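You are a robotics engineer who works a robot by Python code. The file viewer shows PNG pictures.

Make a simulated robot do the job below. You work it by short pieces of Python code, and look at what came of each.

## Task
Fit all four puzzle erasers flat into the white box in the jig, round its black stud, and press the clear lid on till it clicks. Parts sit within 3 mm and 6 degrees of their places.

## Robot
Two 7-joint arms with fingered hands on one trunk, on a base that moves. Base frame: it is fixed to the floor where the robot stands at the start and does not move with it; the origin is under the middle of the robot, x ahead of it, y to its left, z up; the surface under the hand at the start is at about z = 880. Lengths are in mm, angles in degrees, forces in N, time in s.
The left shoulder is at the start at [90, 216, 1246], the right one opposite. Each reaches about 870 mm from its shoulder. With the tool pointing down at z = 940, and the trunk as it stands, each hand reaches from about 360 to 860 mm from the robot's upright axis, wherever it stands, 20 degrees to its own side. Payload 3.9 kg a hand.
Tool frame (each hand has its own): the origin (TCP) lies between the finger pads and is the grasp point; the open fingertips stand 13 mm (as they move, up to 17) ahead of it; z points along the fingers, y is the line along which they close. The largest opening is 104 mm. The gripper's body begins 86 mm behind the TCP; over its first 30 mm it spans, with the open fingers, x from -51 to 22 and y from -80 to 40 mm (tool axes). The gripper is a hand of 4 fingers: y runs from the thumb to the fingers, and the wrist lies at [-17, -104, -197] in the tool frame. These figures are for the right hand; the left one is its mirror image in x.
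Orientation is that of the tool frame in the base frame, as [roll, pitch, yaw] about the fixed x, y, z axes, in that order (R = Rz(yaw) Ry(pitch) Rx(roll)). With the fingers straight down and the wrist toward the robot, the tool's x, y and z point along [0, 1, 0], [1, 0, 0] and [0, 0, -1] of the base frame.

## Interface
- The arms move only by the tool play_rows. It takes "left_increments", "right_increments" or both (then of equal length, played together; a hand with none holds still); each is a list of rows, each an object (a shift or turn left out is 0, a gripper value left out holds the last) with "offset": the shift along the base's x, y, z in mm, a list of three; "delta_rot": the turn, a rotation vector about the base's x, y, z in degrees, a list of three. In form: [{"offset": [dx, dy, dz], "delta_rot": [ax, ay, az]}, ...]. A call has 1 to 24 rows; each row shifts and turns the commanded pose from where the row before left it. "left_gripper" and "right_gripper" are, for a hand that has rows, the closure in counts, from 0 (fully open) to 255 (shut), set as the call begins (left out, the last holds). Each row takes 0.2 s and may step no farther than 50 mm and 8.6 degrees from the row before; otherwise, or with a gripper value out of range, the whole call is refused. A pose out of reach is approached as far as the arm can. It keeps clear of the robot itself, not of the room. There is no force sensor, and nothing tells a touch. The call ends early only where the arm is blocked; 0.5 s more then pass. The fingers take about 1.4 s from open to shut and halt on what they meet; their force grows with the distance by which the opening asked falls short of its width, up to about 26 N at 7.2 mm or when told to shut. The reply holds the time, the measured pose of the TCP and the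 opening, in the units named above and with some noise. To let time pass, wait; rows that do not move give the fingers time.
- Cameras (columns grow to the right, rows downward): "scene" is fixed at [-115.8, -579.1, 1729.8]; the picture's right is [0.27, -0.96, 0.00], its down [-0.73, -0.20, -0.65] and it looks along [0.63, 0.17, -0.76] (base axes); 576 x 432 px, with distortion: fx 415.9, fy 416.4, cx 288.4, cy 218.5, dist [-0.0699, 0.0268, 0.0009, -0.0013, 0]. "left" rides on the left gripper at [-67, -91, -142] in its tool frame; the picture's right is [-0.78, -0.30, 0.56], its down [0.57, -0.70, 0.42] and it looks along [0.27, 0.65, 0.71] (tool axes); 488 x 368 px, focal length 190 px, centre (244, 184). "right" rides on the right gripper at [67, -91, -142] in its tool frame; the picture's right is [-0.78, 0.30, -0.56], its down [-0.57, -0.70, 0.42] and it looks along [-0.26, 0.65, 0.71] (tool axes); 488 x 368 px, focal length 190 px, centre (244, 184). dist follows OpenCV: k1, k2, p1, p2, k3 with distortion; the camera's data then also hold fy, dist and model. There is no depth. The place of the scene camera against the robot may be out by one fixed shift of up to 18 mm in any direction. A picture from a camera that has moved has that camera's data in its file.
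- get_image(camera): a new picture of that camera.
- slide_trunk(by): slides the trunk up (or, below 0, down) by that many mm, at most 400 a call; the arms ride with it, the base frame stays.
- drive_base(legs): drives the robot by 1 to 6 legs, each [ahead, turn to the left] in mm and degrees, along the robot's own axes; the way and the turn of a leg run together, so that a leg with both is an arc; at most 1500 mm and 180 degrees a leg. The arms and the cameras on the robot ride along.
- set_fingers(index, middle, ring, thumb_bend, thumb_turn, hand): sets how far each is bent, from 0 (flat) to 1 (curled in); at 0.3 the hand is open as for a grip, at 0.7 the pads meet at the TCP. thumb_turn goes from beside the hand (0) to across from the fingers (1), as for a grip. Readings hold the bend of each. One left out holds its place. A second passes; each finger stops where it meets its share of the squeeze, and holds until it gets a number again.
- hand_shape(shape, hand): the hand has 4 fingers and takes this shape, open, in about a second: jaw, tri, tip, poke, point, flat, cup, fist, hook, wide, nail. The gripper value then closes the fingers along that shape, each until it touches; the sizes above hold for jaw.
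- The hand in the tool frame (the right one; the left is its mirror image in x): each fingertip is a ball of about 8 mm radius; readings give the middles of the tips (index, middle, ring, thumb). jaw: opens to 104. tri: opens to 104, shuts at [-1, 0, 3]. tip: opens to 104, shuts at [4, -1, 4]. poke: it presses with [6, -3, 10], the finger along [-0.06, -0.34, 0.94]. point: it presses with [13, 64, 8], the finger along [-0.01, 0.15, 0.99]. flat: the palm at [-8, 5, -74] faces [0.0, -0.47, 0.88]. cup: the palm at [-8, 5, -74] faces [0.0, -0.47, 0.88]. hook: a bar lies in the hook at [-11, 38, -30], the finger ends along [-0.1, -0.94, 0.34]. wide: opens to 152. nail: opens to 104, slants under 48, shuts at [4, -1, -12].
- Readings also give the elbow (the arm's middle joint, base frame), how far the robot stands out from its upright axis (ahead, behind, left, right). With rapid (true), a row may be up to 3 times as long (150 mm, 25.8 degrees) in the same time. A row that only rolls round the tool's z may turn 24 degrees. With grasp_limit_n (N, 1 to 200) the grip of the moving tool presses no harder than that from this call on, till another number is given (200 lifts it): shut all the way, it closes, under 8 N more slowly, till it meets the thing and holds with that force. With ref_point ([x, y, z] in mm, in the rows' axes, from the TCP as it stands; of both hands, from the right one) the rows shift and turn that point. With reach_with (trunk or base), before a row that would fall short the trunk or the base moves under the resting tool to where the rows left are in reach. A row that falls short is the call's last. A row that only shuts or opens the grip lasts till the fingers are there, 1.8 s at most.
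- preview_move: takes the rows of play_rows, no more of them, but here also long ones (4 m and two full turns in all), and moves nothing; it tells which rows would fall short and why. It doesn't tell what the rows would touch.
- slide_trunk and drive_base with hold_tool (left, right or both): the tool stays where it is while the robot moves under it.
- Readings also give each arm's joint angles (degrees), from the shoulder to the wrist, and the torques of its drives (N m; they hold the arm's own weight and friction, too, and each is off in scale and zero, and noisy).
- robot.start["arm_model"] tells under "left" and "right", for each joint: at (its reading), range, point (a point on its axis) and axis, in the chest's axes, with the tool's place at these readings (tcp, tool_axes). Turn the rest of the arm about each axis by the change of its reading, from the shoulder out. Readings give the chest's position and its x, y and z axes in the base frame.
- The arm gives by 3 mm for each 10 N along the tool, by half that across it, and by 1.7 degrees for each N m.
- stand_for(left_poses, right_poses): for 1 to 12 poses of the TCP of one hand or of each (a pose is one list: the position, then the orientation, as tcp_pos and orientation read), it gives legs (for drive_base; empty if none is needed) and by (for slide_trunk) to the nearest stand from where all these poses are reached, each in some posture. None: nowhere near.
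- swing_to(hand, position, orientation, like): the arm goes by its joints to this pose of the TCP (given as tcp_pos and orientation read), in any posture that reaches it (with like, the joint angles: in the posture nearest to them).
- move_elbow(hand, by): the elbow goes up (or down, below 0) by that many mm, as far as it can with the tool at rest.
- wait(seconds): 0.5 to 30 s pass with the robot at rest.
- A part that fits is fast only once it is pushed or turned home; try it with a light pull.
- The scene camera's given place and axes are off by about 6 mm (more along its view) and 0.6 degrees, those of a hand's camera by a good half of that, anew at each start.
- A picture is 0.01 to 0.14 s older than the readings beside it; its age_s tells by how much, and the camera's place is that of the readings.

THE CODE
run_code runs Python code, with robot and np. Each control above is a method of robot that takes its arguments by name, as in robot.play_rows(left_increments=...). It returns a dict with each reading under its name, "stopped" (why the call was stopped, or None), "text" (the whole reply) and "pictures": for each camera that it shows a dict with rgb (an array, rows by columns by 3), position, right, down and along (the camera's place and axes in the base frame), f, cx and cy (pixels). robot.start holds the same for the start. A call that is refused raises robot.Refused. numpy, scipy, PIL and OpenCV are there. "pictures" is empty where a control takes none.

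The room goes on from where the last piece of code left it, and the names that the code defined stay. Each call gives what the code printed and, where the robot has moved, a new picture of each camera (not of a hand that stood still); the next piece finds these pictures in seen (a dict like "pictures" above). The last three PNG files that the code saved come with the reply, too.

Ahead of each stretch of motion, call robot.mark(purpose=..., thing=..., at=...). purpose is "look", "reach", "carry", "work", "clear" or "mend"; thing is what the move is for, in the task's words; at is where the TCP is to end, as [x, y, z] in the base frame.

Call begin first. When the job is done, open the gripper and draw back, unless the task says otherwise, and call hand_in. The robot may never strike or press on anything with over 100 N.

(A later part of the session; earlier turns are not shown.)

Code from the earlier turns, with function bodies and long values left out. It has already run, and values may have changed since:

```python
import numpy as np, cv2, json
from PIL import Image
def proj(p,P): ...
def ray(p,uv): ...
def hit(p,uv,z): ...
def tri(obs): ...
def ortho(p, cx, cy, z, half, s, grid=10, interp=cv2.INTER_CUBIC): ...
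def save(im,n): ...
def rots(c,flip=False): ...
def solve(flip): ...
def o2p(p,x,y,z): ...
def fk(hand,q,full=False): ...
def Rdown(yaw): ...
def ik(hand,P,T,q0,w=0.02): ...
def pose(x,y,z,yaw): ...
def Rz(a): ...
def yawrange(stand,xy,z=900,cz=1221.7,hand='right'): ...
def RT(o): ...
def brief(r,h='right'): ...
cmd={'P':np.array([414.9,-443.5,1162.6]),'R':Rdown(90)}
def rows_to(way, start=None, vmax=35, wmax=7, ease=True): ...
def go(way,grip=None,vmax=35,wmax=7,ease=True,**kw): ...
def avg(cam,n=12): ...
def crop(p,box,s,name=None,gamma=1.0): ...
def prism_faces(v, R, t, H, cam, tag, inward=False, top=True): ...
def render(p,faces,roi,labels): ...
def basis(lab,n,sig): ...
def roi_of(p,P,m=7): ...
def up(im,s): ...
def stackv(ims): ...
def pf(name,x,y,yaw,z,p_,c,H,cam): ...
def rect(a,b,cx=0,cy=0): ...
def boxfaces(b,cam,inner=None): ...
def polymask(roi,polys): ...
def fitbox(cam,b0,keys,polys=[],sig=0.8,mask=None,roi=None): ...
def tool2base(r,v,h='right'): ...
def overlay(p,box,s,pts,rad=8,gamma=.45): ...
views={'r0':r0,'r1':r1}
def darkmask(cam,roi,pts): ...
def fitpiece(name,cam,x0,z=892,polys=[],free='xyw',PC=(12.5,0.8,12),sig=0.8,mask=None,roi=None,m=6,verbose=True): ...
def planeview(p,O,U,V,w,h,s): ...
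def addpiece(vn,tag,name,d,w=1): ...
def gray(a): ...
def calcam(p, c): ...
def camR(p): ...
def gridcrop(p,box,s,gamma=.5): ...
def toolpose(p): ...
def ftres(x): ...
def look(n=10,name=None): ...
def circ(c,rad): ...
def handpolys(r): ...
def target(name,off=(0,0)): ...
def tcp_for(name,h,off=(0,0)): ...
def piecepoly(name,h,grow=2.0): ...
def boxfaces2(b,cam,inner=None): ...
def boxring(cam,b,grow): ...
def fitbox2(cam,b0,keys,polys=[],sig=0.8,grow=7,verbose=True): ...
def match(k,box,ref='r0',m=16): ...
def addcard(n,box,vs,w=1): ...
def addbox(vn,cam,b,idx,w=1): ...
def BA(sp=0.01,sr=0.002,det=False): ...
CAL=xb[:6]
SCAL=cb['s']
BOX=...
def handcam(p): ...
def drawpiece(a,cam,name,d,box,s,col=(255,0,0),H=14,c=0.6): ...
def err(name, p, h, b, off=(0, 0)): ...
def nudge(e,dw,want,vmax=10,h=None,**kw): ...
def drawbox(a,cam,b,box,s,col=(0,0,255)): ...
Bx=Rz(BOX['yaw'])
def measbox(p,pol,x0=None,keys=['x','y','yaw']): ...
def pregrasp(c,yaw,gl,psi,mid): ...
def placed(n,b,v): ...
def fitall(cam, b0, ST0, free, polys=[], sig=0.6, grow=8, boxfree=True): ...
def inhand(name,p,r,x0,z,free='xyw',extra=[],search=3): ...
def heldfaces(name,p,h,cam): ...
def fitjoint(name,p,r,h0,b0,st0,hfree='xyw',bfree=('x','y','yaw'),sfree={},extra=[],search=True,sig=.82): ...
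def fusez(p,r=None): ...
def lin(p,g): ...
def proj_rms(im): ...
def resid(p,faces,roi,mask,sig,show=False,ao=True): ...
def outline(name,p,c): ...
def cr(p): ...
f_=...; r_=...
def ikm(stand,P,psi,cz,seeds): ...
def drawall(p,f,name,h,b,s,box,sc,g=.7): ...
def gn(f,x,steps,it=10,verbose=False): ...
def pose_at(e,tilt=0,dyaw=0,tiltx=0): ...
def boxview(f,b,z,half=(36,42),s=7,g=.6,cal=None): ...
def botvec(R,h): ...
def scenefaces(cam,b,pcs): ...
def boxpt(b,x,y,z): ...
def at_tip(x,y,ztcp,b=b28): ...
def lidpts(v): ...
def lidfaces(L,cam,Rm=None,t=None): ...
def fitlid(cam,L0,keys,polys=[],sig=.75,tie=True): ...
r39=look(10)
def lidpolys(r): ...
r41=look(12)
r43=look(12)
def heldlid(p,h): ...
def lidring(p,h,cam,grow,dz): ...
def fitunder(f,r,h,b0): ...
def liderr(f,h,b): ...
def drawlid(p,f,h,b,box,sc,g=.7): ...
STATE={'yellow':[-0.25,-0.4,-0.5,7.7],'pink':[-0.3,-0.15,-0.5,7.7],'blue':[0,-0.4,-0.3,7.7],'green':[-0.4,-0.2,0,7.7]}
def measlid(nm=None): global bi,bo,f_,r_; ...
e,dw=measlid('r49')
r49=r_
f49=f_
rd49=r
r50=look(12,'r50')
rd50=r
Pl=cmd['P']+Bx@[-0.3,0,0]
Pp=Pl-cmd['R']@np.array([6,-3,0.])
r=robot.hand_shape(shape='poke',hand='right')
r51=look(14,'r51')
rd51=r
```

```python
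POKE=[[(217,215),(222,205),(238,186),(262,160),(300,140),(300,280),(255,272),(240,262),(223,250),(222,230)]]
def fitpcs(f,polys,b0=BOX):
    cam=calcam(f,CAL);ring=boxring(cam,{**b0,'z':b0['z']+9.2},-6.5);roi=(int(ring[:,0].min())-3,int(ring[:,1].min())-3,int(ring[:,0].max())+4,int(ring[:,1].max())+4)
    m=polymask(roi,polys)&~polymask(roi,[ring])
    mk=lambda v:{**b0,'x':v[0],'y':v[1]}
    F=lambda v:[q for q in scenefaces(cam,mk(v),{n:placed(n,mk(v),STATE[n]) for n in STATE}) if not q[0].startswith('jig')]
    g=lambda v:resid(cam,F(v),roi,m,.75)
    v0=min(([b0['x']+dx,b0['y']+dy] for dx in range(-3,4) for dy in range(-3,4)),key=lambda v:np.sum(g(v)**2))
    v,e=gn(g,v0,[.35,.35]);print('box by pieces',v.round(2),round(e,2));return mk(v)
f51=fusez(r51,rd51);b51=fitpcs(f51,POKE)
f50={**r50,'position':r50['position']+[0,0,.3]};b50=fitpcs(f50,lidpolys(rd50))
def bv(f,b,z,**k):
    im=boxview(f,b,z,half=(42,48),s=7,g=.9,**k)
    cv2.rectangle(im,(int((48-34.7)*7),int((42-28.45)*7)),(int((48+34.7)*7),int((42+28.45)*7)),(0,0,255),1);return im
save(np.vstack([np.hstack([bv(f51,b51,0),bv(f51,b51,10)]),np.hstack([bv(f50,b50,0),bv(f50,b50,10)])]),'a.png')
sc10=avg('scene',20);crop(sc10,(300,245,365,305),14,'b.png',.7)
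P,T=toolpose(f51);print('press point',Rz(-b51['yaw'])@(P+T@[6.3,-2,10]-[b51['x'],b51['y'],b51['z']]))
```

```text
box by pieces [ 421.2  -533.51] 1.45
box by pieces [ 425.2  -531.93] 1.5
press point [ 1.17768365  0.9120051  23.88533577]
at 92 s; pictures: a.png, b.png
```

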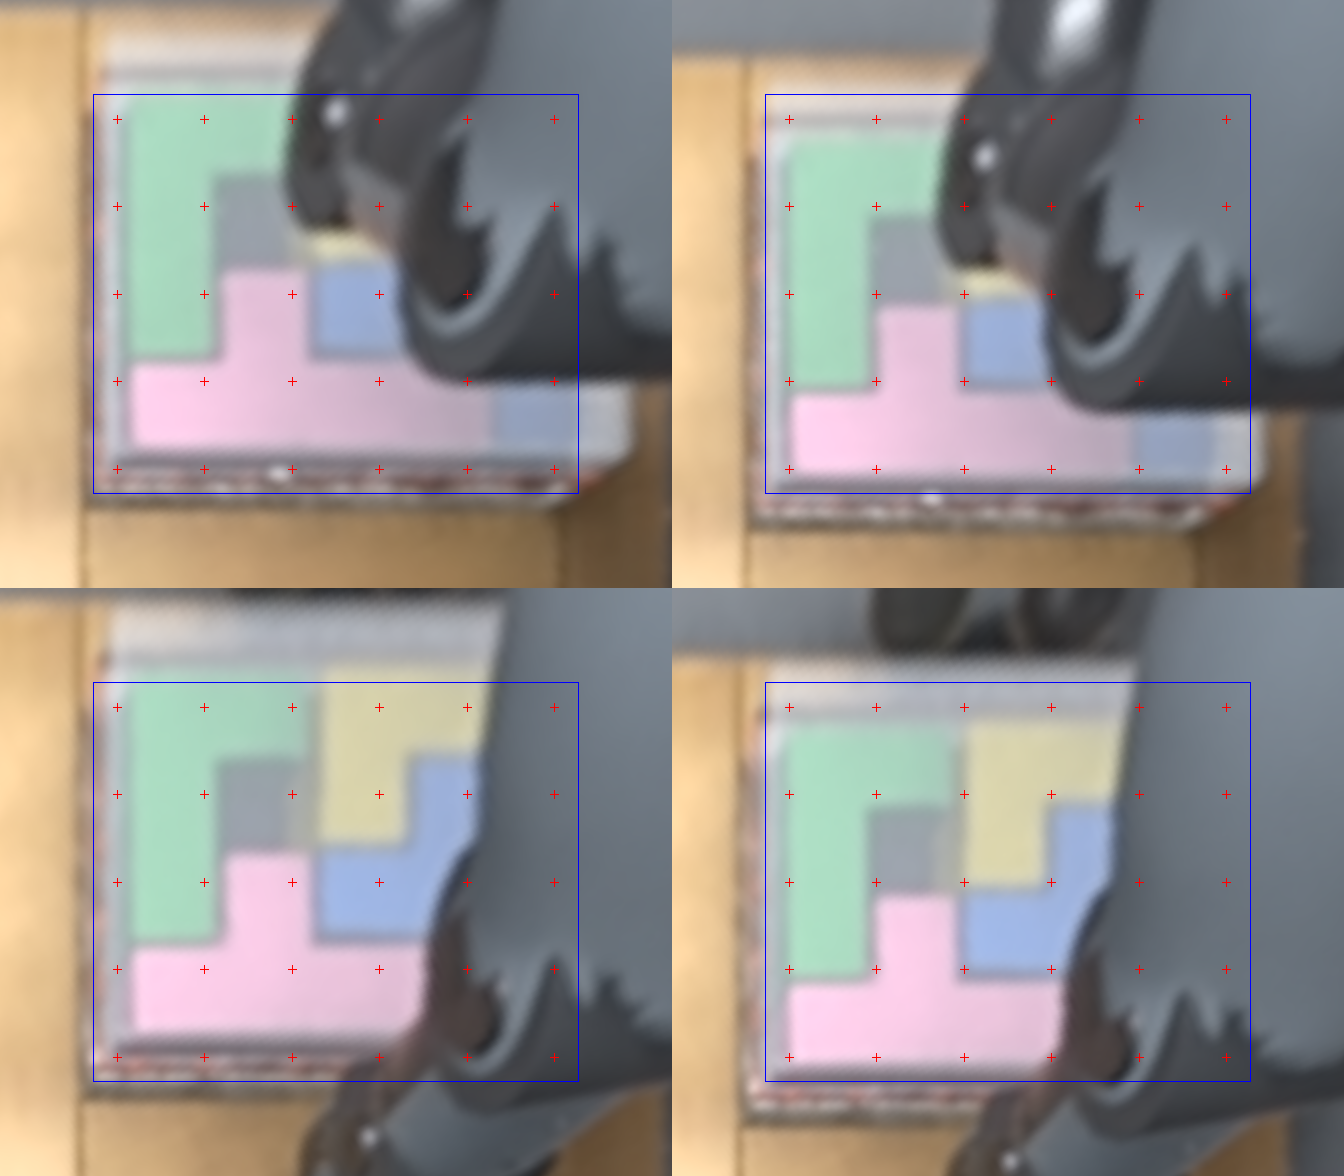

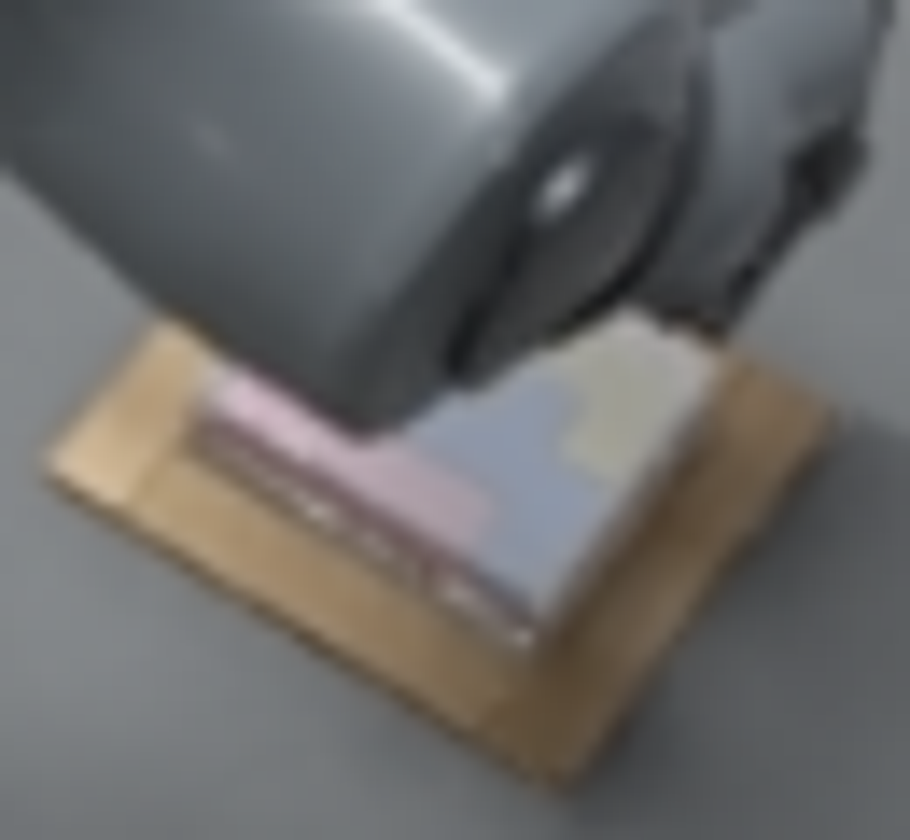

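```python
def force(r,r0):
    q=np.array(r['right_joint angles']);J=np.stack([(fk('right',q+np.eye(7)[i]*.1)[0]-fk('right',q-np.eye(7)[i]*.1)[0])/np.radians(.2)/1000 for i in range(7)],1)
    d=np.array(r['right_joint torques'])-np.array(r0['right_joint torques']);return np.linalg.lstsq(J.T,d,rcond=None)[0].round(1)
Ptop=cmd['P']+Bx@[-1.6,-0.8,0]
robot.mark(purpose='work',thing='clear lid',at=[float(Ptop[0]),float(Ptop[1]),909])
rows=rows_to([(Ptop+[0,0,-9],cmd['R'])],vmax=4.5,ease=False)+rows_to([(Ptop+[0,0,-19.5],cmd['R'])],start=(Ptop+[0,0,-9],cmd['R']),vmax=1.75,ease=False)
r=robot.play_rows(right_increments=rows);cmd['P']=Ptop+[0,0,-19.5];brief(r);print('force',force(r,rd51),r['right_joint torques'])
r52=look(14,'r52');rd52=r
P,T=toolpose(r52);f52={**r52,'position':r52['position']+[0,0,(r['right_tcp_pos'][2]-P[2])/2]};b52=fitpcs(f52,POKE)
save(np.vstack([np.hstack([bv(f51,b51,0),bv(f51,b51,10)]),np.hstack([bv(f52,b52,0),bv(f52,b52,10)])]),'a.png')
```

```text
t 94.0 stopped None pos [424.7, -537.7, 916.4] ori [179.1, -0.1, 71.0] open 0.1 tips [[5.2, -2.7, 1.7], [-10.7, -2.6, -44.3], [-30.6, -7.2, -53.9], [6.9, -3.9, -40.0]] elbow [189.7, -409.2, 1415.2] q [-30.0, 144.3, -23.5, 119.1, 157.8, 13.4, -9.5] chest [22.2, 1.5, 1217.1]
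force [  0.6   4.3 -24.4] [1.49, 1.47, 1.77, 3.46, 0.0, -2.12, -0.18]
tool [ 424.69 -540.23  914.18] [179.02  -0.08  70.98] cmd [ 420.4  -538.06  904.5 ]
box by pieces [ 423.12 -533.38] 1.33
at 94 s; pictures: scene, right, a.png
```

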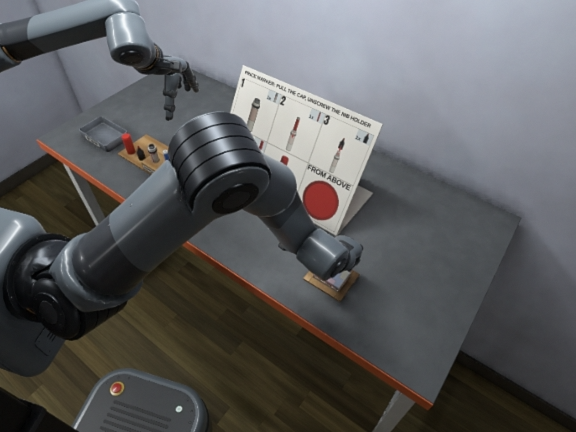

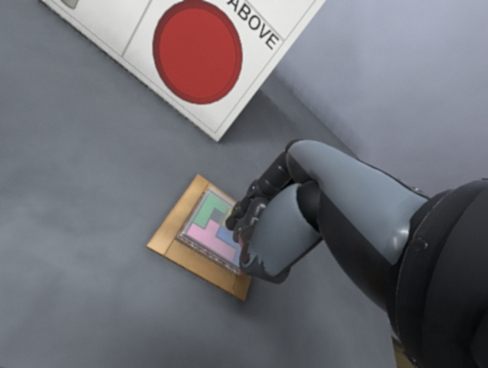

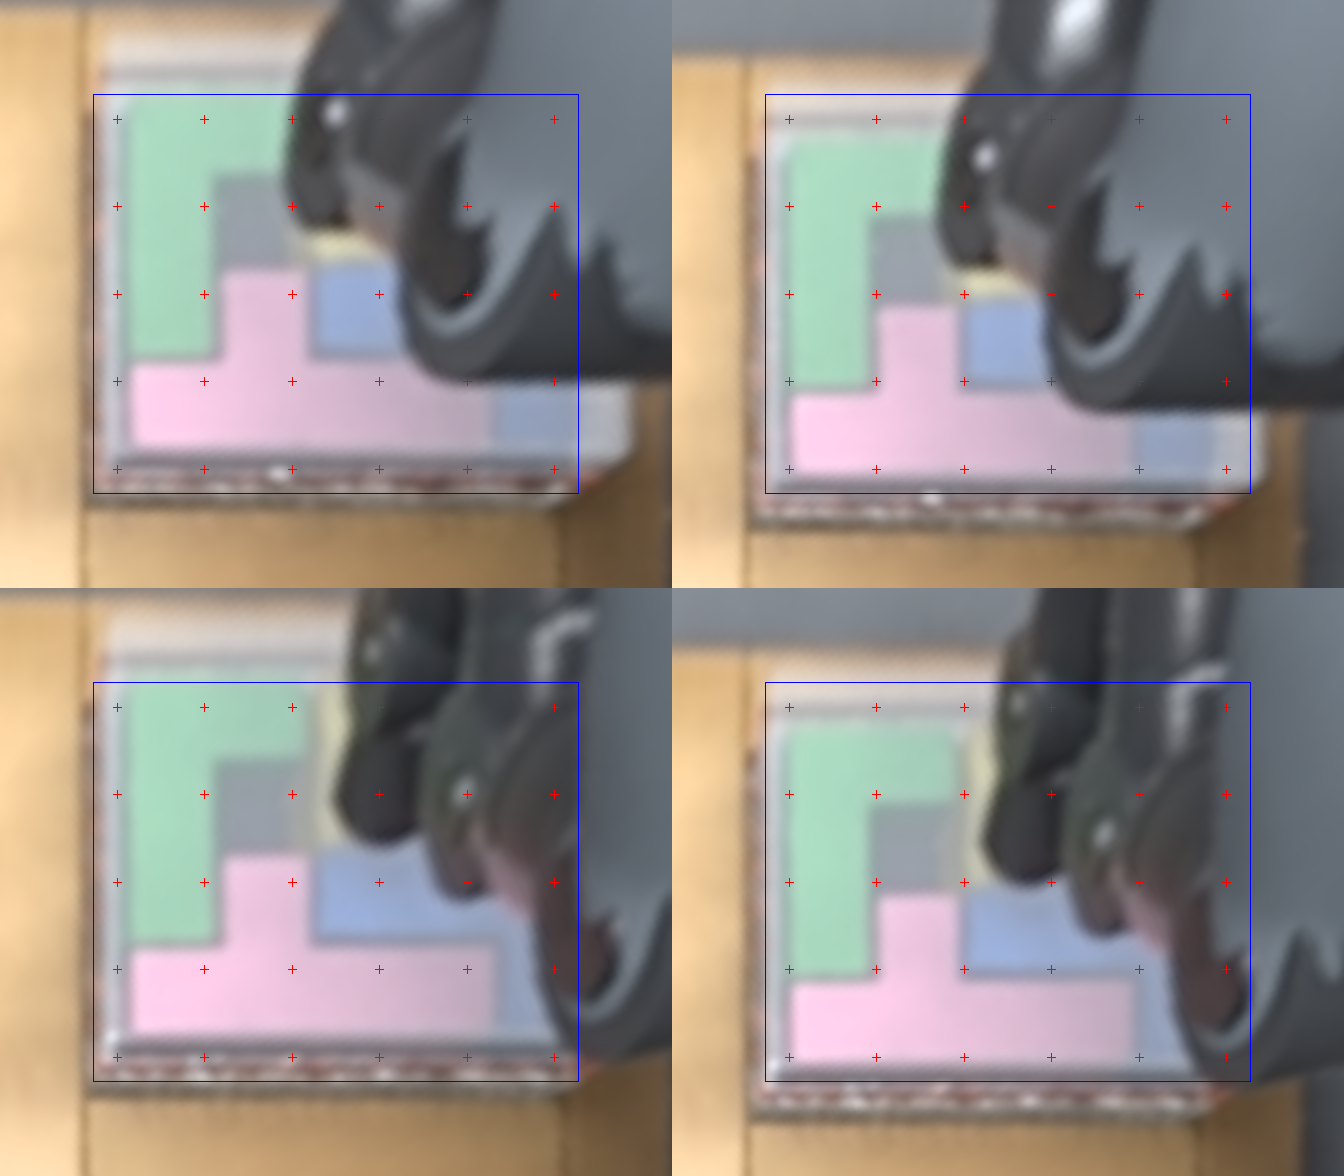

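```python
sc11=avg('scene',20)
def bvs(p,z):
    b={**BOX,'x':423.25,'y':-533.45,'yaw':-19.8};im=boxview(p,b,z,half=(42,48),s=7,g=.9,cal=SCAL)
    cv2.rectangle(im,(int((48-34.7)*7),int((42-28.45)*7)),(int((48+34.7)*7),int((42+28.45)*7)),(0,0,255),1);return im
b49=fitpcs(f49,lidpolys(rd49));f48={**views['r48'],'position':views['r48']['position']+[0,0,.45]};b48=fitpcs(f48,lidpolys(rd49))
save(np.vstack([np.hstack([bvs(sc10,10),bvs(sc11,10)]),np.hstack([bv(f48,b48,14),bv(f49,b49,10)])]),'a.png')
save(np.hstack([gridcrop(p,bx,13,.9) for p,bx in ((r50,(183,215,228,262)),(r52,(170,215,215,262)))]),'b.png')
save(np.hstack([gridcrop(p,bx,13,.9) for p,bx in ((r49,(200,170,245,217)),(r50,(201,169,246,216)))]),'c.png')
```

```text
box by pieces [ 424.04 -531.27] 1.73
box by pieces [ 422.28 -532.31] 1.44
at 94 s; pictures: a.png, b.png, c.png
```

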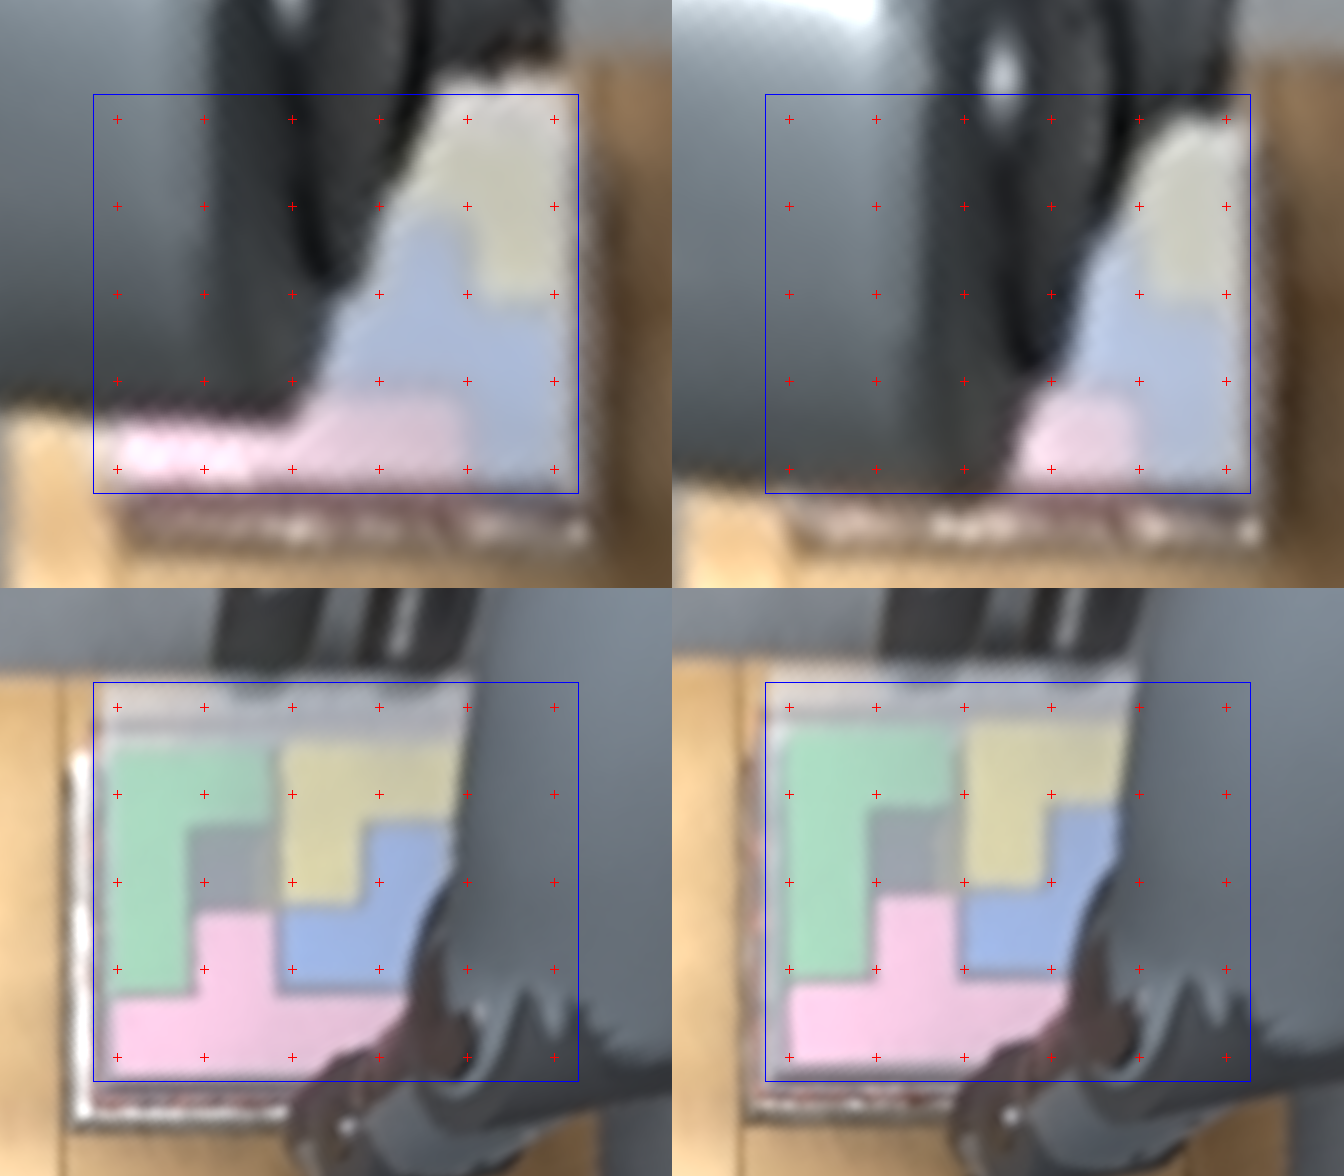

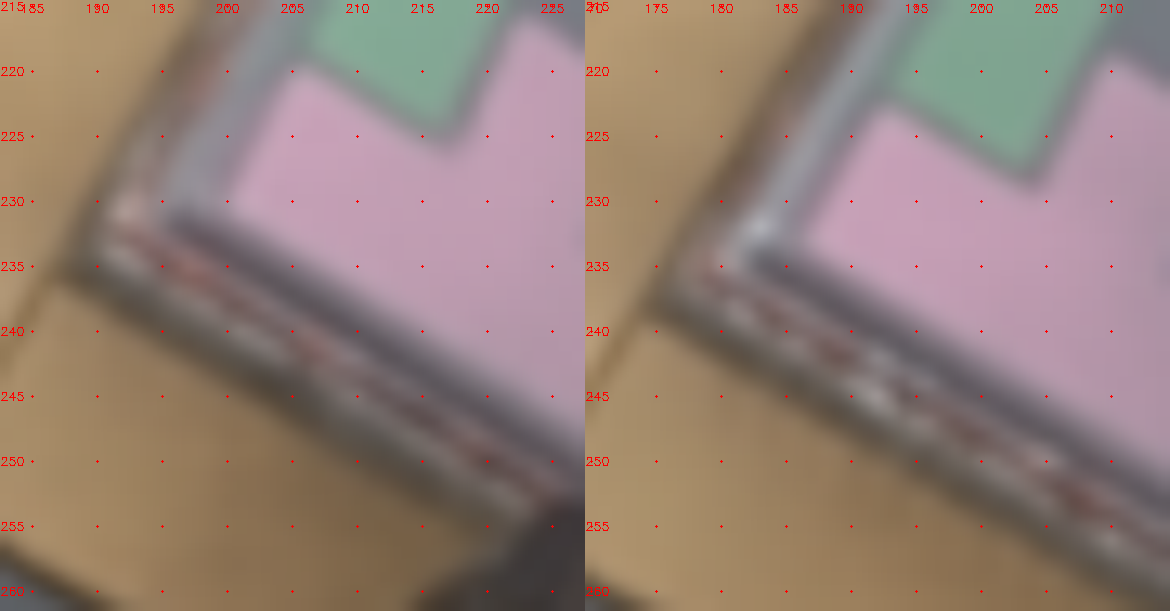

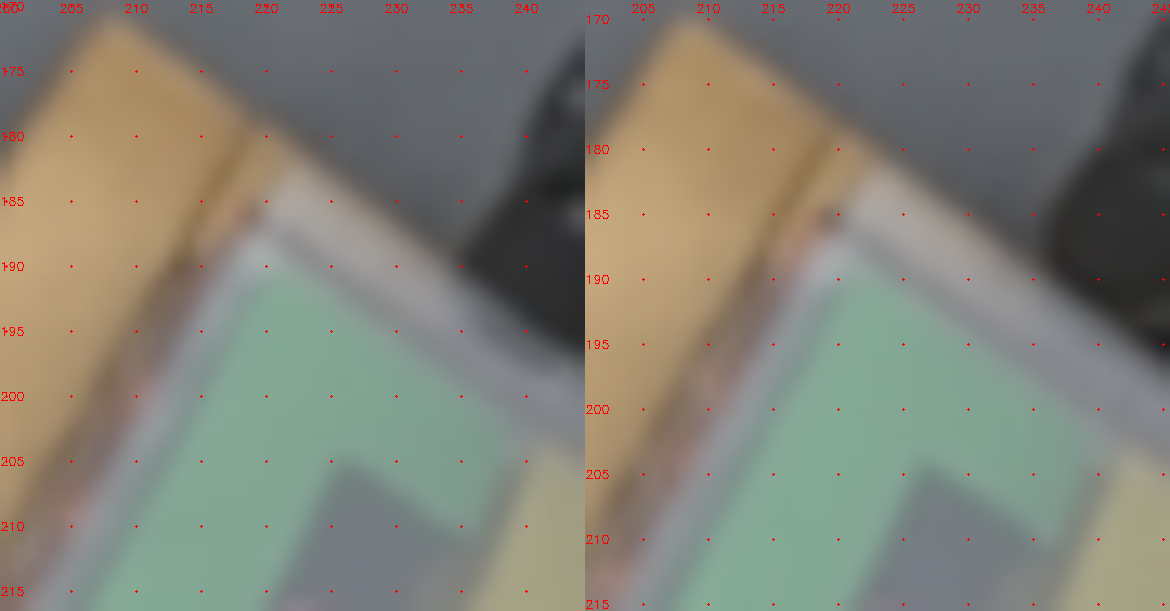

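```python
def stretch(p,lo=60,hi=150):
    return {'rgb':np.clip((np.asarray(p['rgb'],np.float32)-lo)/(hi-lo)*255,0,255)}
save(gridcrop(stretch(r39,55,145),(172,190,258,270),13,1),'a.png')
save(gridcrop(stretch(r41,55,145),(185,176,268,262),13,1),'b.png')
save(gridcrop(stretch(r43,55,145),(185,176,268,262),13,1),'c.png')
```

```text
at 94 s; pictures: a.png, b.png, c.png
```

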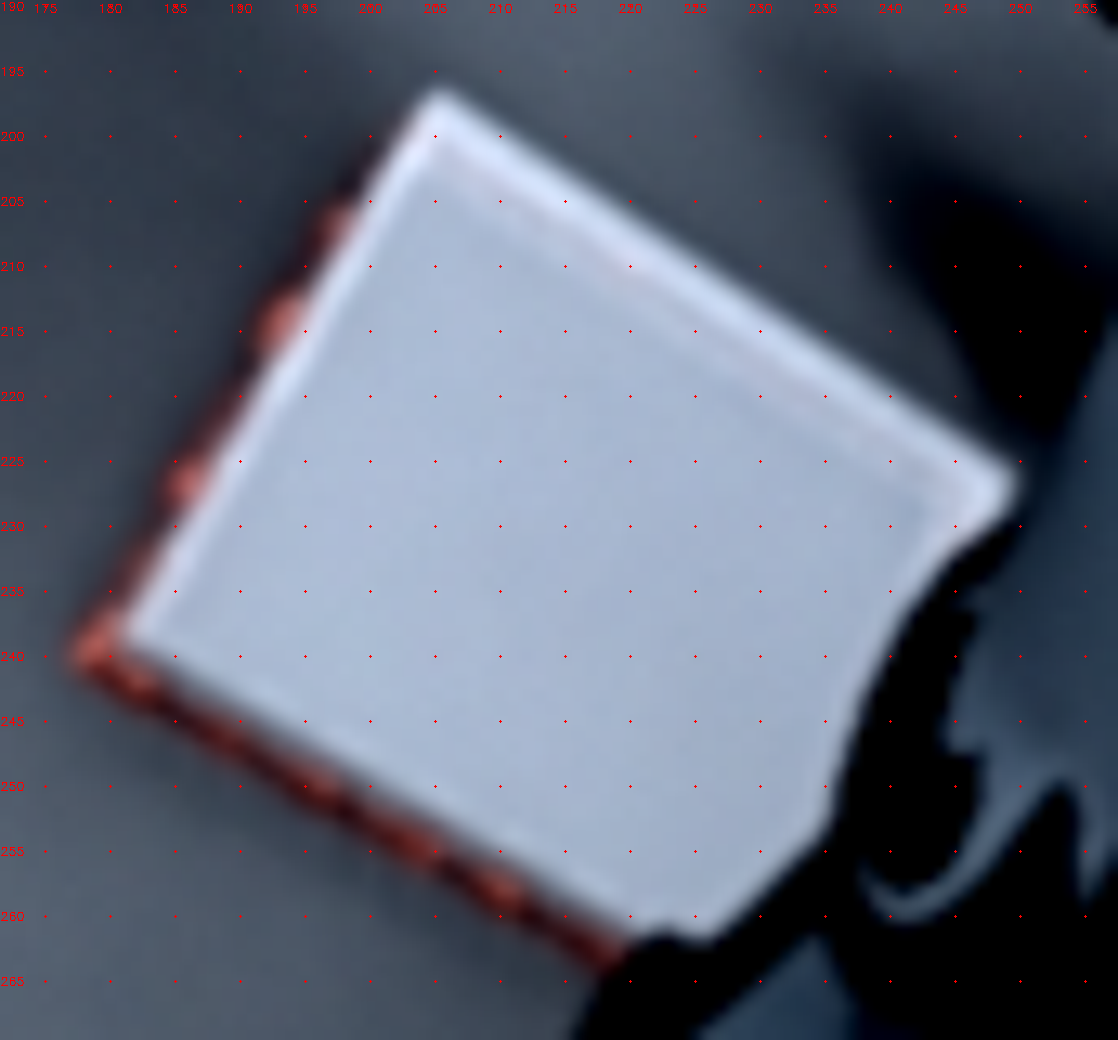

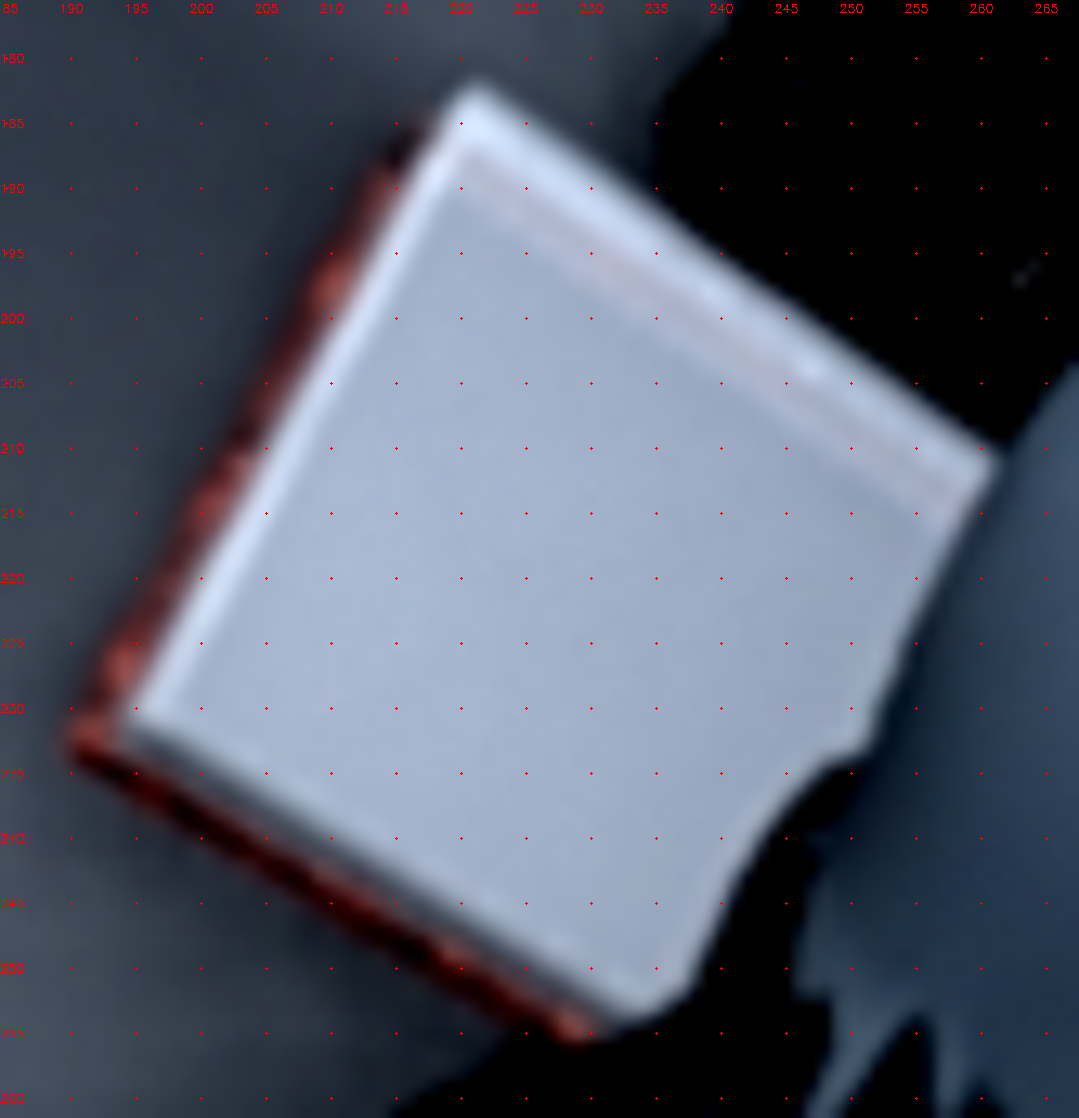

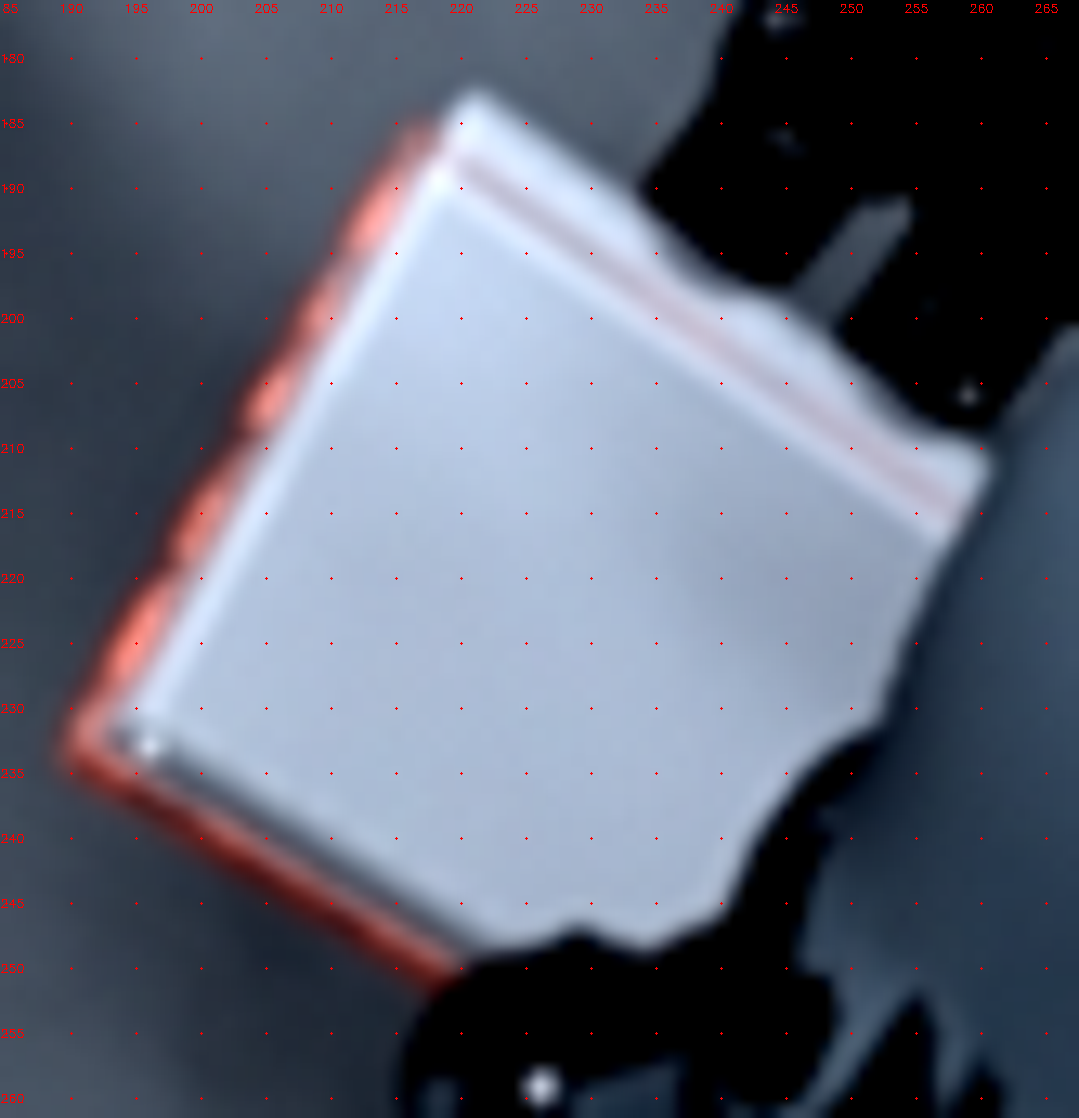

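```python
c39=calcam(r39,CAL);c41=calcam(r41,CAL)
for z in (889,890,891,892):
    A,B,C=[hit(c39,u,z) for u in((205.2,196.3),(180.3,238.7),(250.2,226.2))];A2,B2=[hit(c41,u,z) for u in((221,181.7),(194.2,230.8))]
    print(z,'a',np.linalg.norm(A-B).round(2),np.linalg.norm(A2-B2).round(2),'b',np.linalg.norm(A-C).round(2),'NL top',B[:2].round(2),B2[:2].round(2),'FL',A[:2].round(2),A2[:2].round(2))
print('NL bottom',hit(c39,(176.5,240.5),880).round(2),hit(c41,(189,233.5),880).round(2))
hc=handcam(r43)
for z in(-3,-4,-5): print(z,[hit(hc,u,z)[:2].round(2) for u in((221,182.3),(194.3,230.7))])
print([hit(hc,u,-13.6)[:2].round(2) for u in((216.5,184.5),(188.7,234))])
save(np.hstack([gridcrop(stretch(r50,50,190),(185,175,235,245),13,1),gridcrop(stretch(r52,50,190),(170,178,220,248),13,1)]),'a.png')
save(gridcrop(stretch(r51,40,170),(168,182,258,284),11,1),'b.png')
```

```text
889 a 57.64 57.91 b 70.26 NL top [ 652.27 -714.44] [ 653.08 -714.25] FL [ 709.83 -711.47] [ 710.9 -711. ]
890 a 57.34 57.52 b 69.9 NL top [ 651.91 -714.3 ] [ 652.65 -714.06] FL [ 709.17 -711.33] [ 710.07 -710.84]
891 a 57.04 57.13 b 69.54 NL top [ 651.55 -714.15] [ 652.21 -713.88] FL [ 708.52 -711.2 ] [ 709.25 -710.67]
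892 a 56.75 56.73 b 69.18 NL top [ 651.19 -714.  ] [ 651.78 -713.69] FL [ 707.86 -711.07] [ 708.42 -710.51]
NL bottom [ 651.87 -713.51  880.  ] [ 652.52 -713.37  880.  ]
-3 [array([ 33.98, -28.06]), array([34.39, 28.45])]
-4 [array([ 33.76, -28.86]), array([34.18, 28.03])]
-5 [array([ 33.55, -29.66]), array([33.97, 27.61])]
[array([ 34.83, -30.68]), array([35.03, 28.93])]
at 94 s; pictures: a.png, b.png
```

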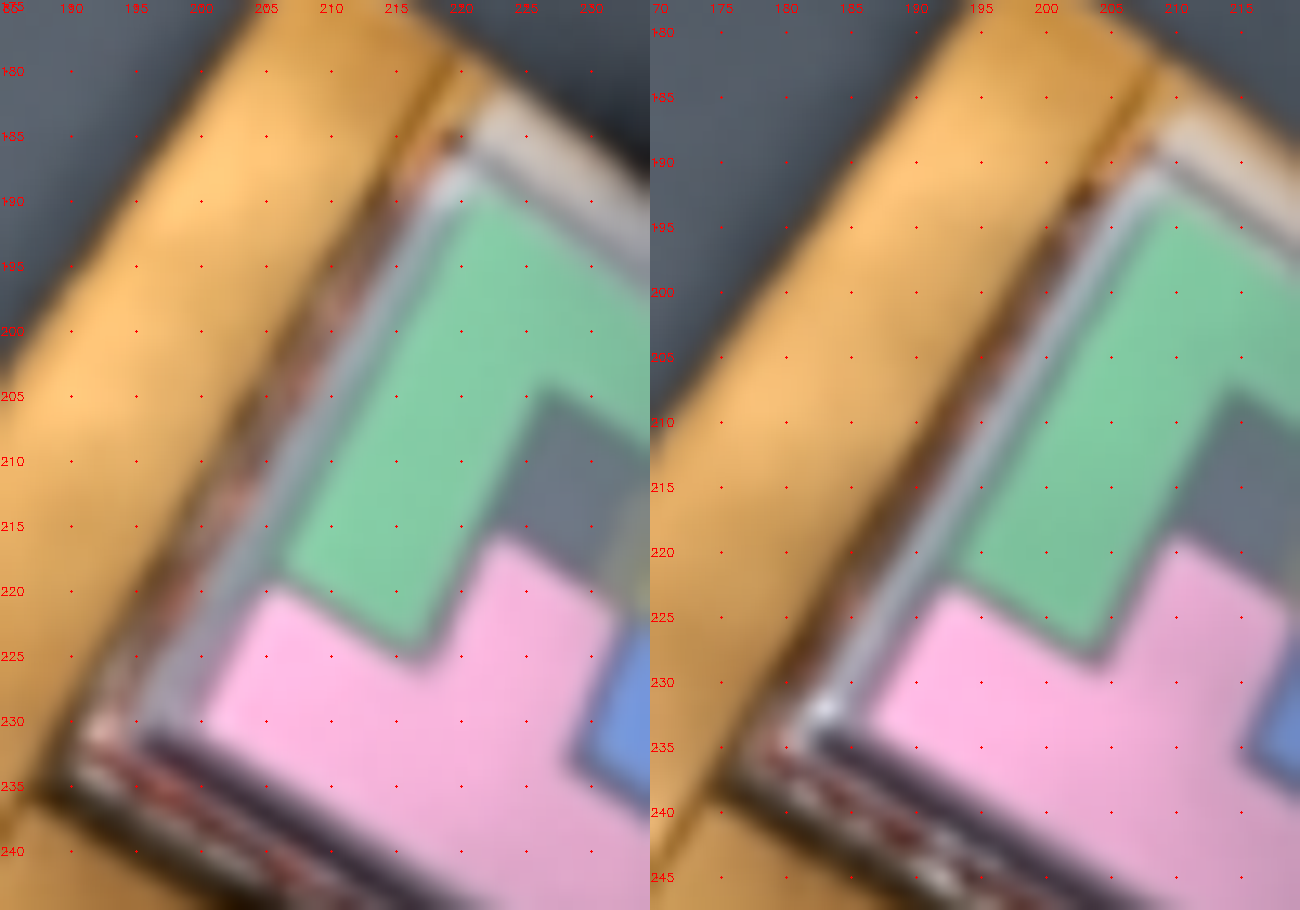

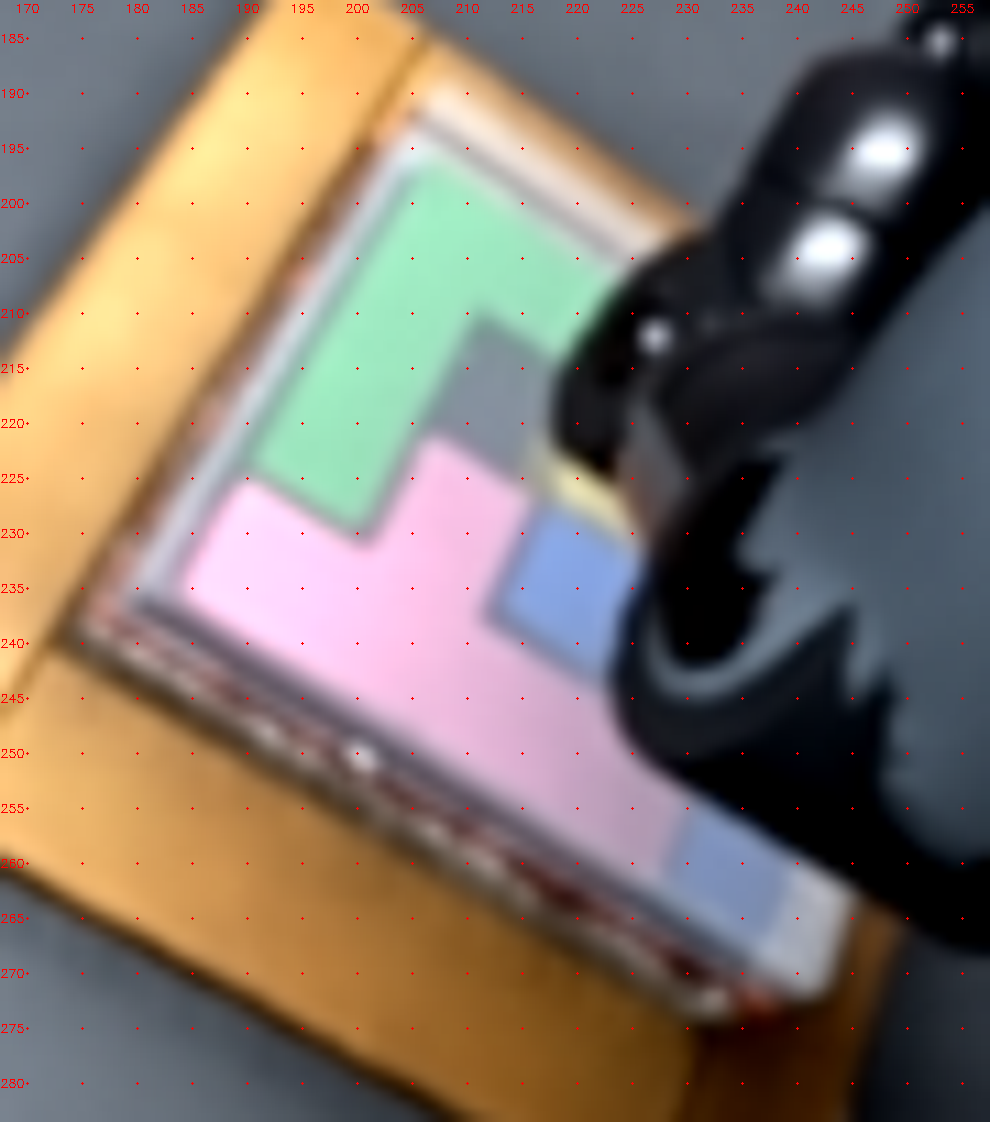

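```python
import inspect
r53=look(16)
sc12=avg('scene',16)
crop(r53,(150,140,330,310),6,'a.png',.8)
uv=proj(sc12,[423,-533,895]);print(uv)
u,v=int(uv[0]),int(uv[1])
crop(sc12,(u-40,v-40,u+40,v+40),12,'b.png',.8)
crop(r53,(0,0,488,368),2,'c.png',.8)
```

```text
tool [ 424.69 -540.23  914.18] [179.02  -0.08  70.98] cmd [ 420.4  -538.06  904.5 ]
[330.35421505 279.27795446]
at 94 s; pictures: a.png, b.png, c.png
```

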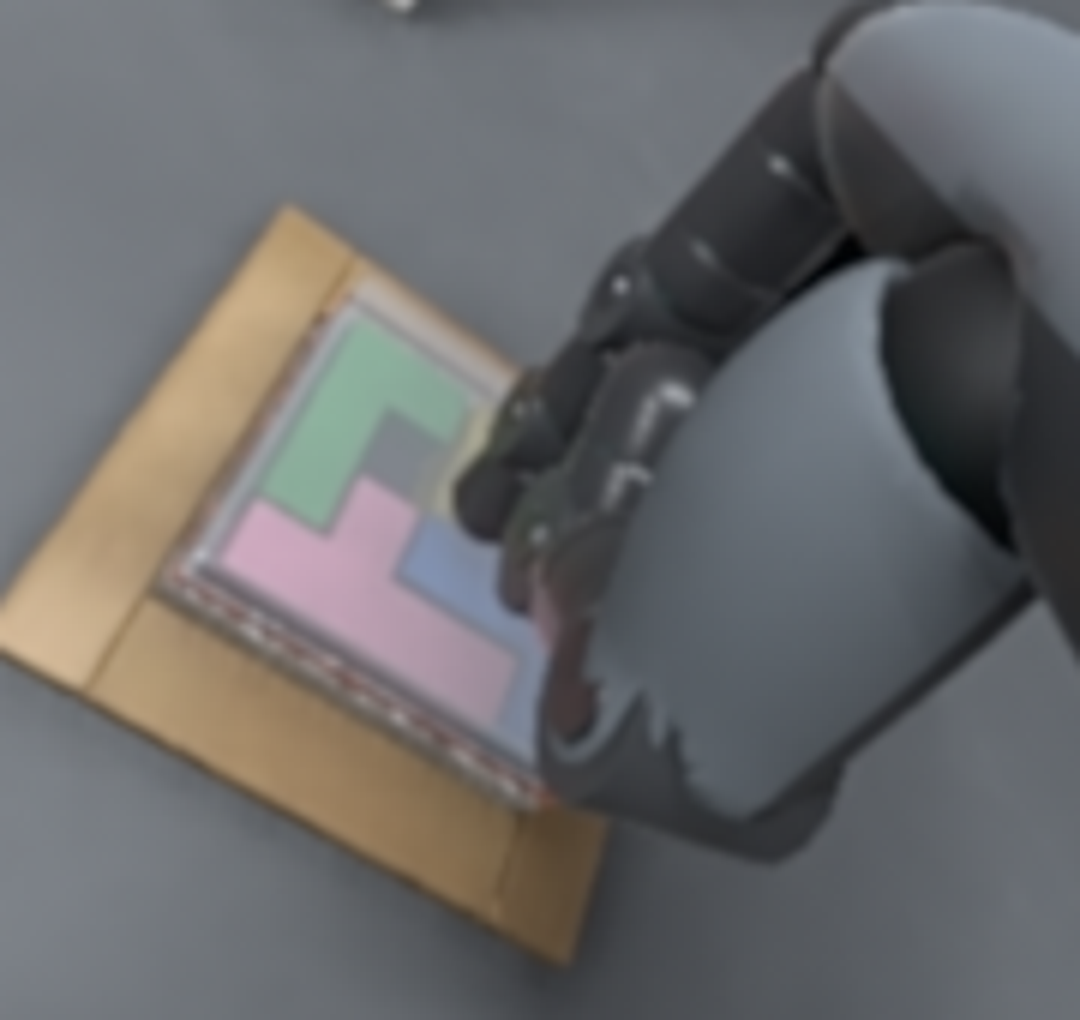

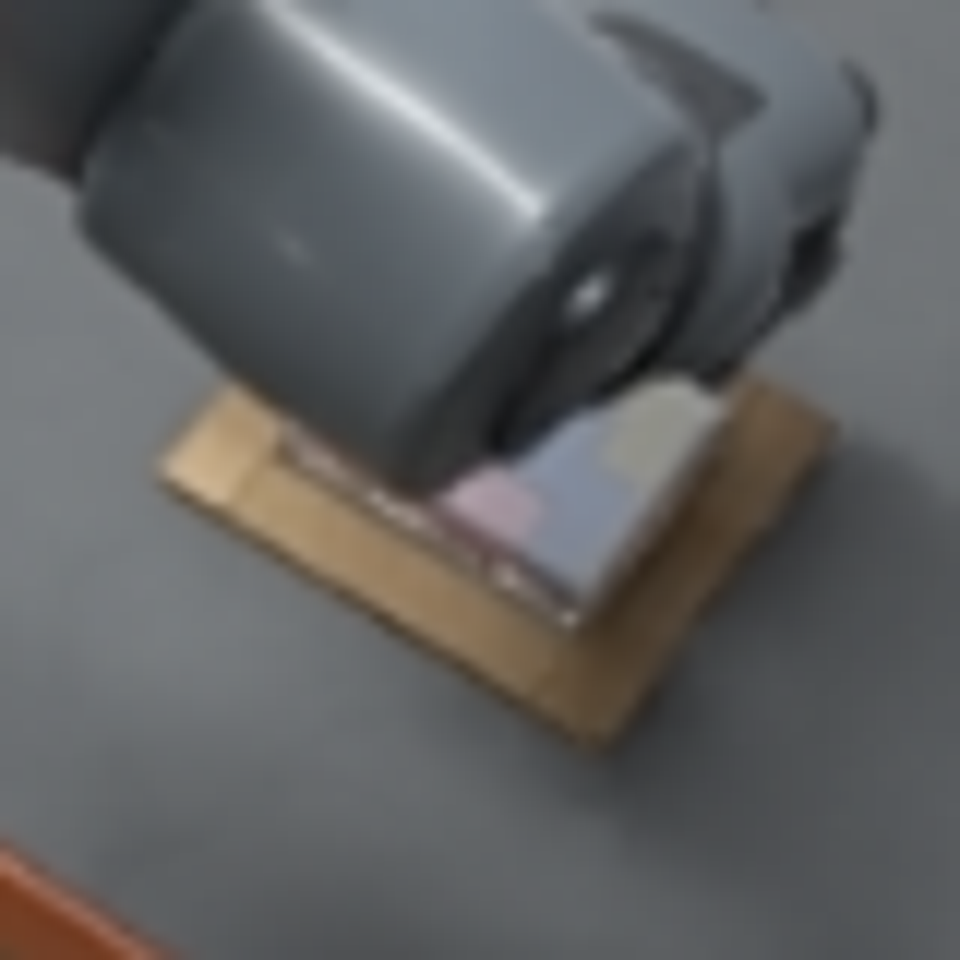

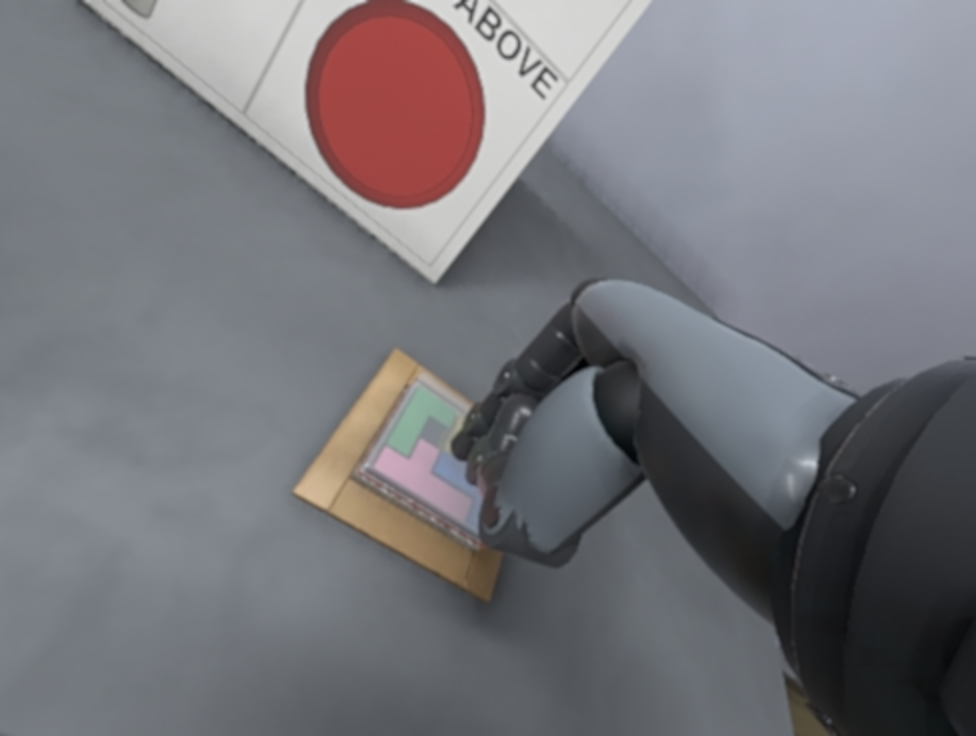

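```python
def boxco(P,b): return Rz(b['yaw']).T@(np.asarray(P)-[b['x'],b['y'],b['z']])
for nm,f,b,pts in [('50',f50,b50,dict(FL=(222.5,181.7),NL=(195.3,230.3))),('51',f51,b51,dict(FL=(207.3,189),NL=(179.3,235),NR=(243,271))),('52',f52,b52,dict(FL=(210,185.5),NL=(181.5,232.5)))]:
    cam=calcam(f,CAL)
    print(nm,b['x'],b['y'],'cam',boxco(cam['position'],b).round(1))
    for k,uv in pts.items():
        print('  ',k,[boxco(hit(cam,uv,b['z']+h),b).round(1).tolist() for h in (10,12,14)])
a=gridcrop(r53,(170,175,250,280),11,.8);Image.fromarray(a).save('a.png')
a=gridcrop(r51,(170,175,250,280),11,.8);Image.fromarray(a).save('b.png')
```

```text
50 425.201217505149 -531.9325596180759 cam [-90.9  64.2 157. ]
   FL [[30.0, 34.1, 10.0], [28.3, 34.5, 12.0], [26.7, 34.9, 14.0]]
   NL [[-27.7, 34.2, 10.0], [-28.5, 34.6, 12.0], [-29.4, 35.1, 14.0]]
51 421.2045321970209 -533.5058629720718 cam [-88.1  58.1 178.1]
   FL [[29.4, 34.2, 10.0], [28.0, 34.5, 12.0], [26.6, 34.8, 14.0]]
   NL [[-27.1, 34.1, 10.0], [-27.9, 34.4, 12.0], [-28.6, 34.7, 14.0]]
   NR [[-25.3, -36.7, 10.0], [-26.1, -35.6, 12.0], [-26.8, -34.5, 14.0]]
52 423.1152980399067 -533.3843085189512 cam [-89.9  57.5 167.7]
   FL [[29.7, 34.4, 10.0], [28.2, 34.7, 12.0], [26.6, 35.0, 14.0]]
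   NL [[-27.1, 34.4, 10.0], [-27.9, 34.7, 12.0], [-28.7, 35.0, 14.0]]
at 94 s; pictures: a.png, b.png
```

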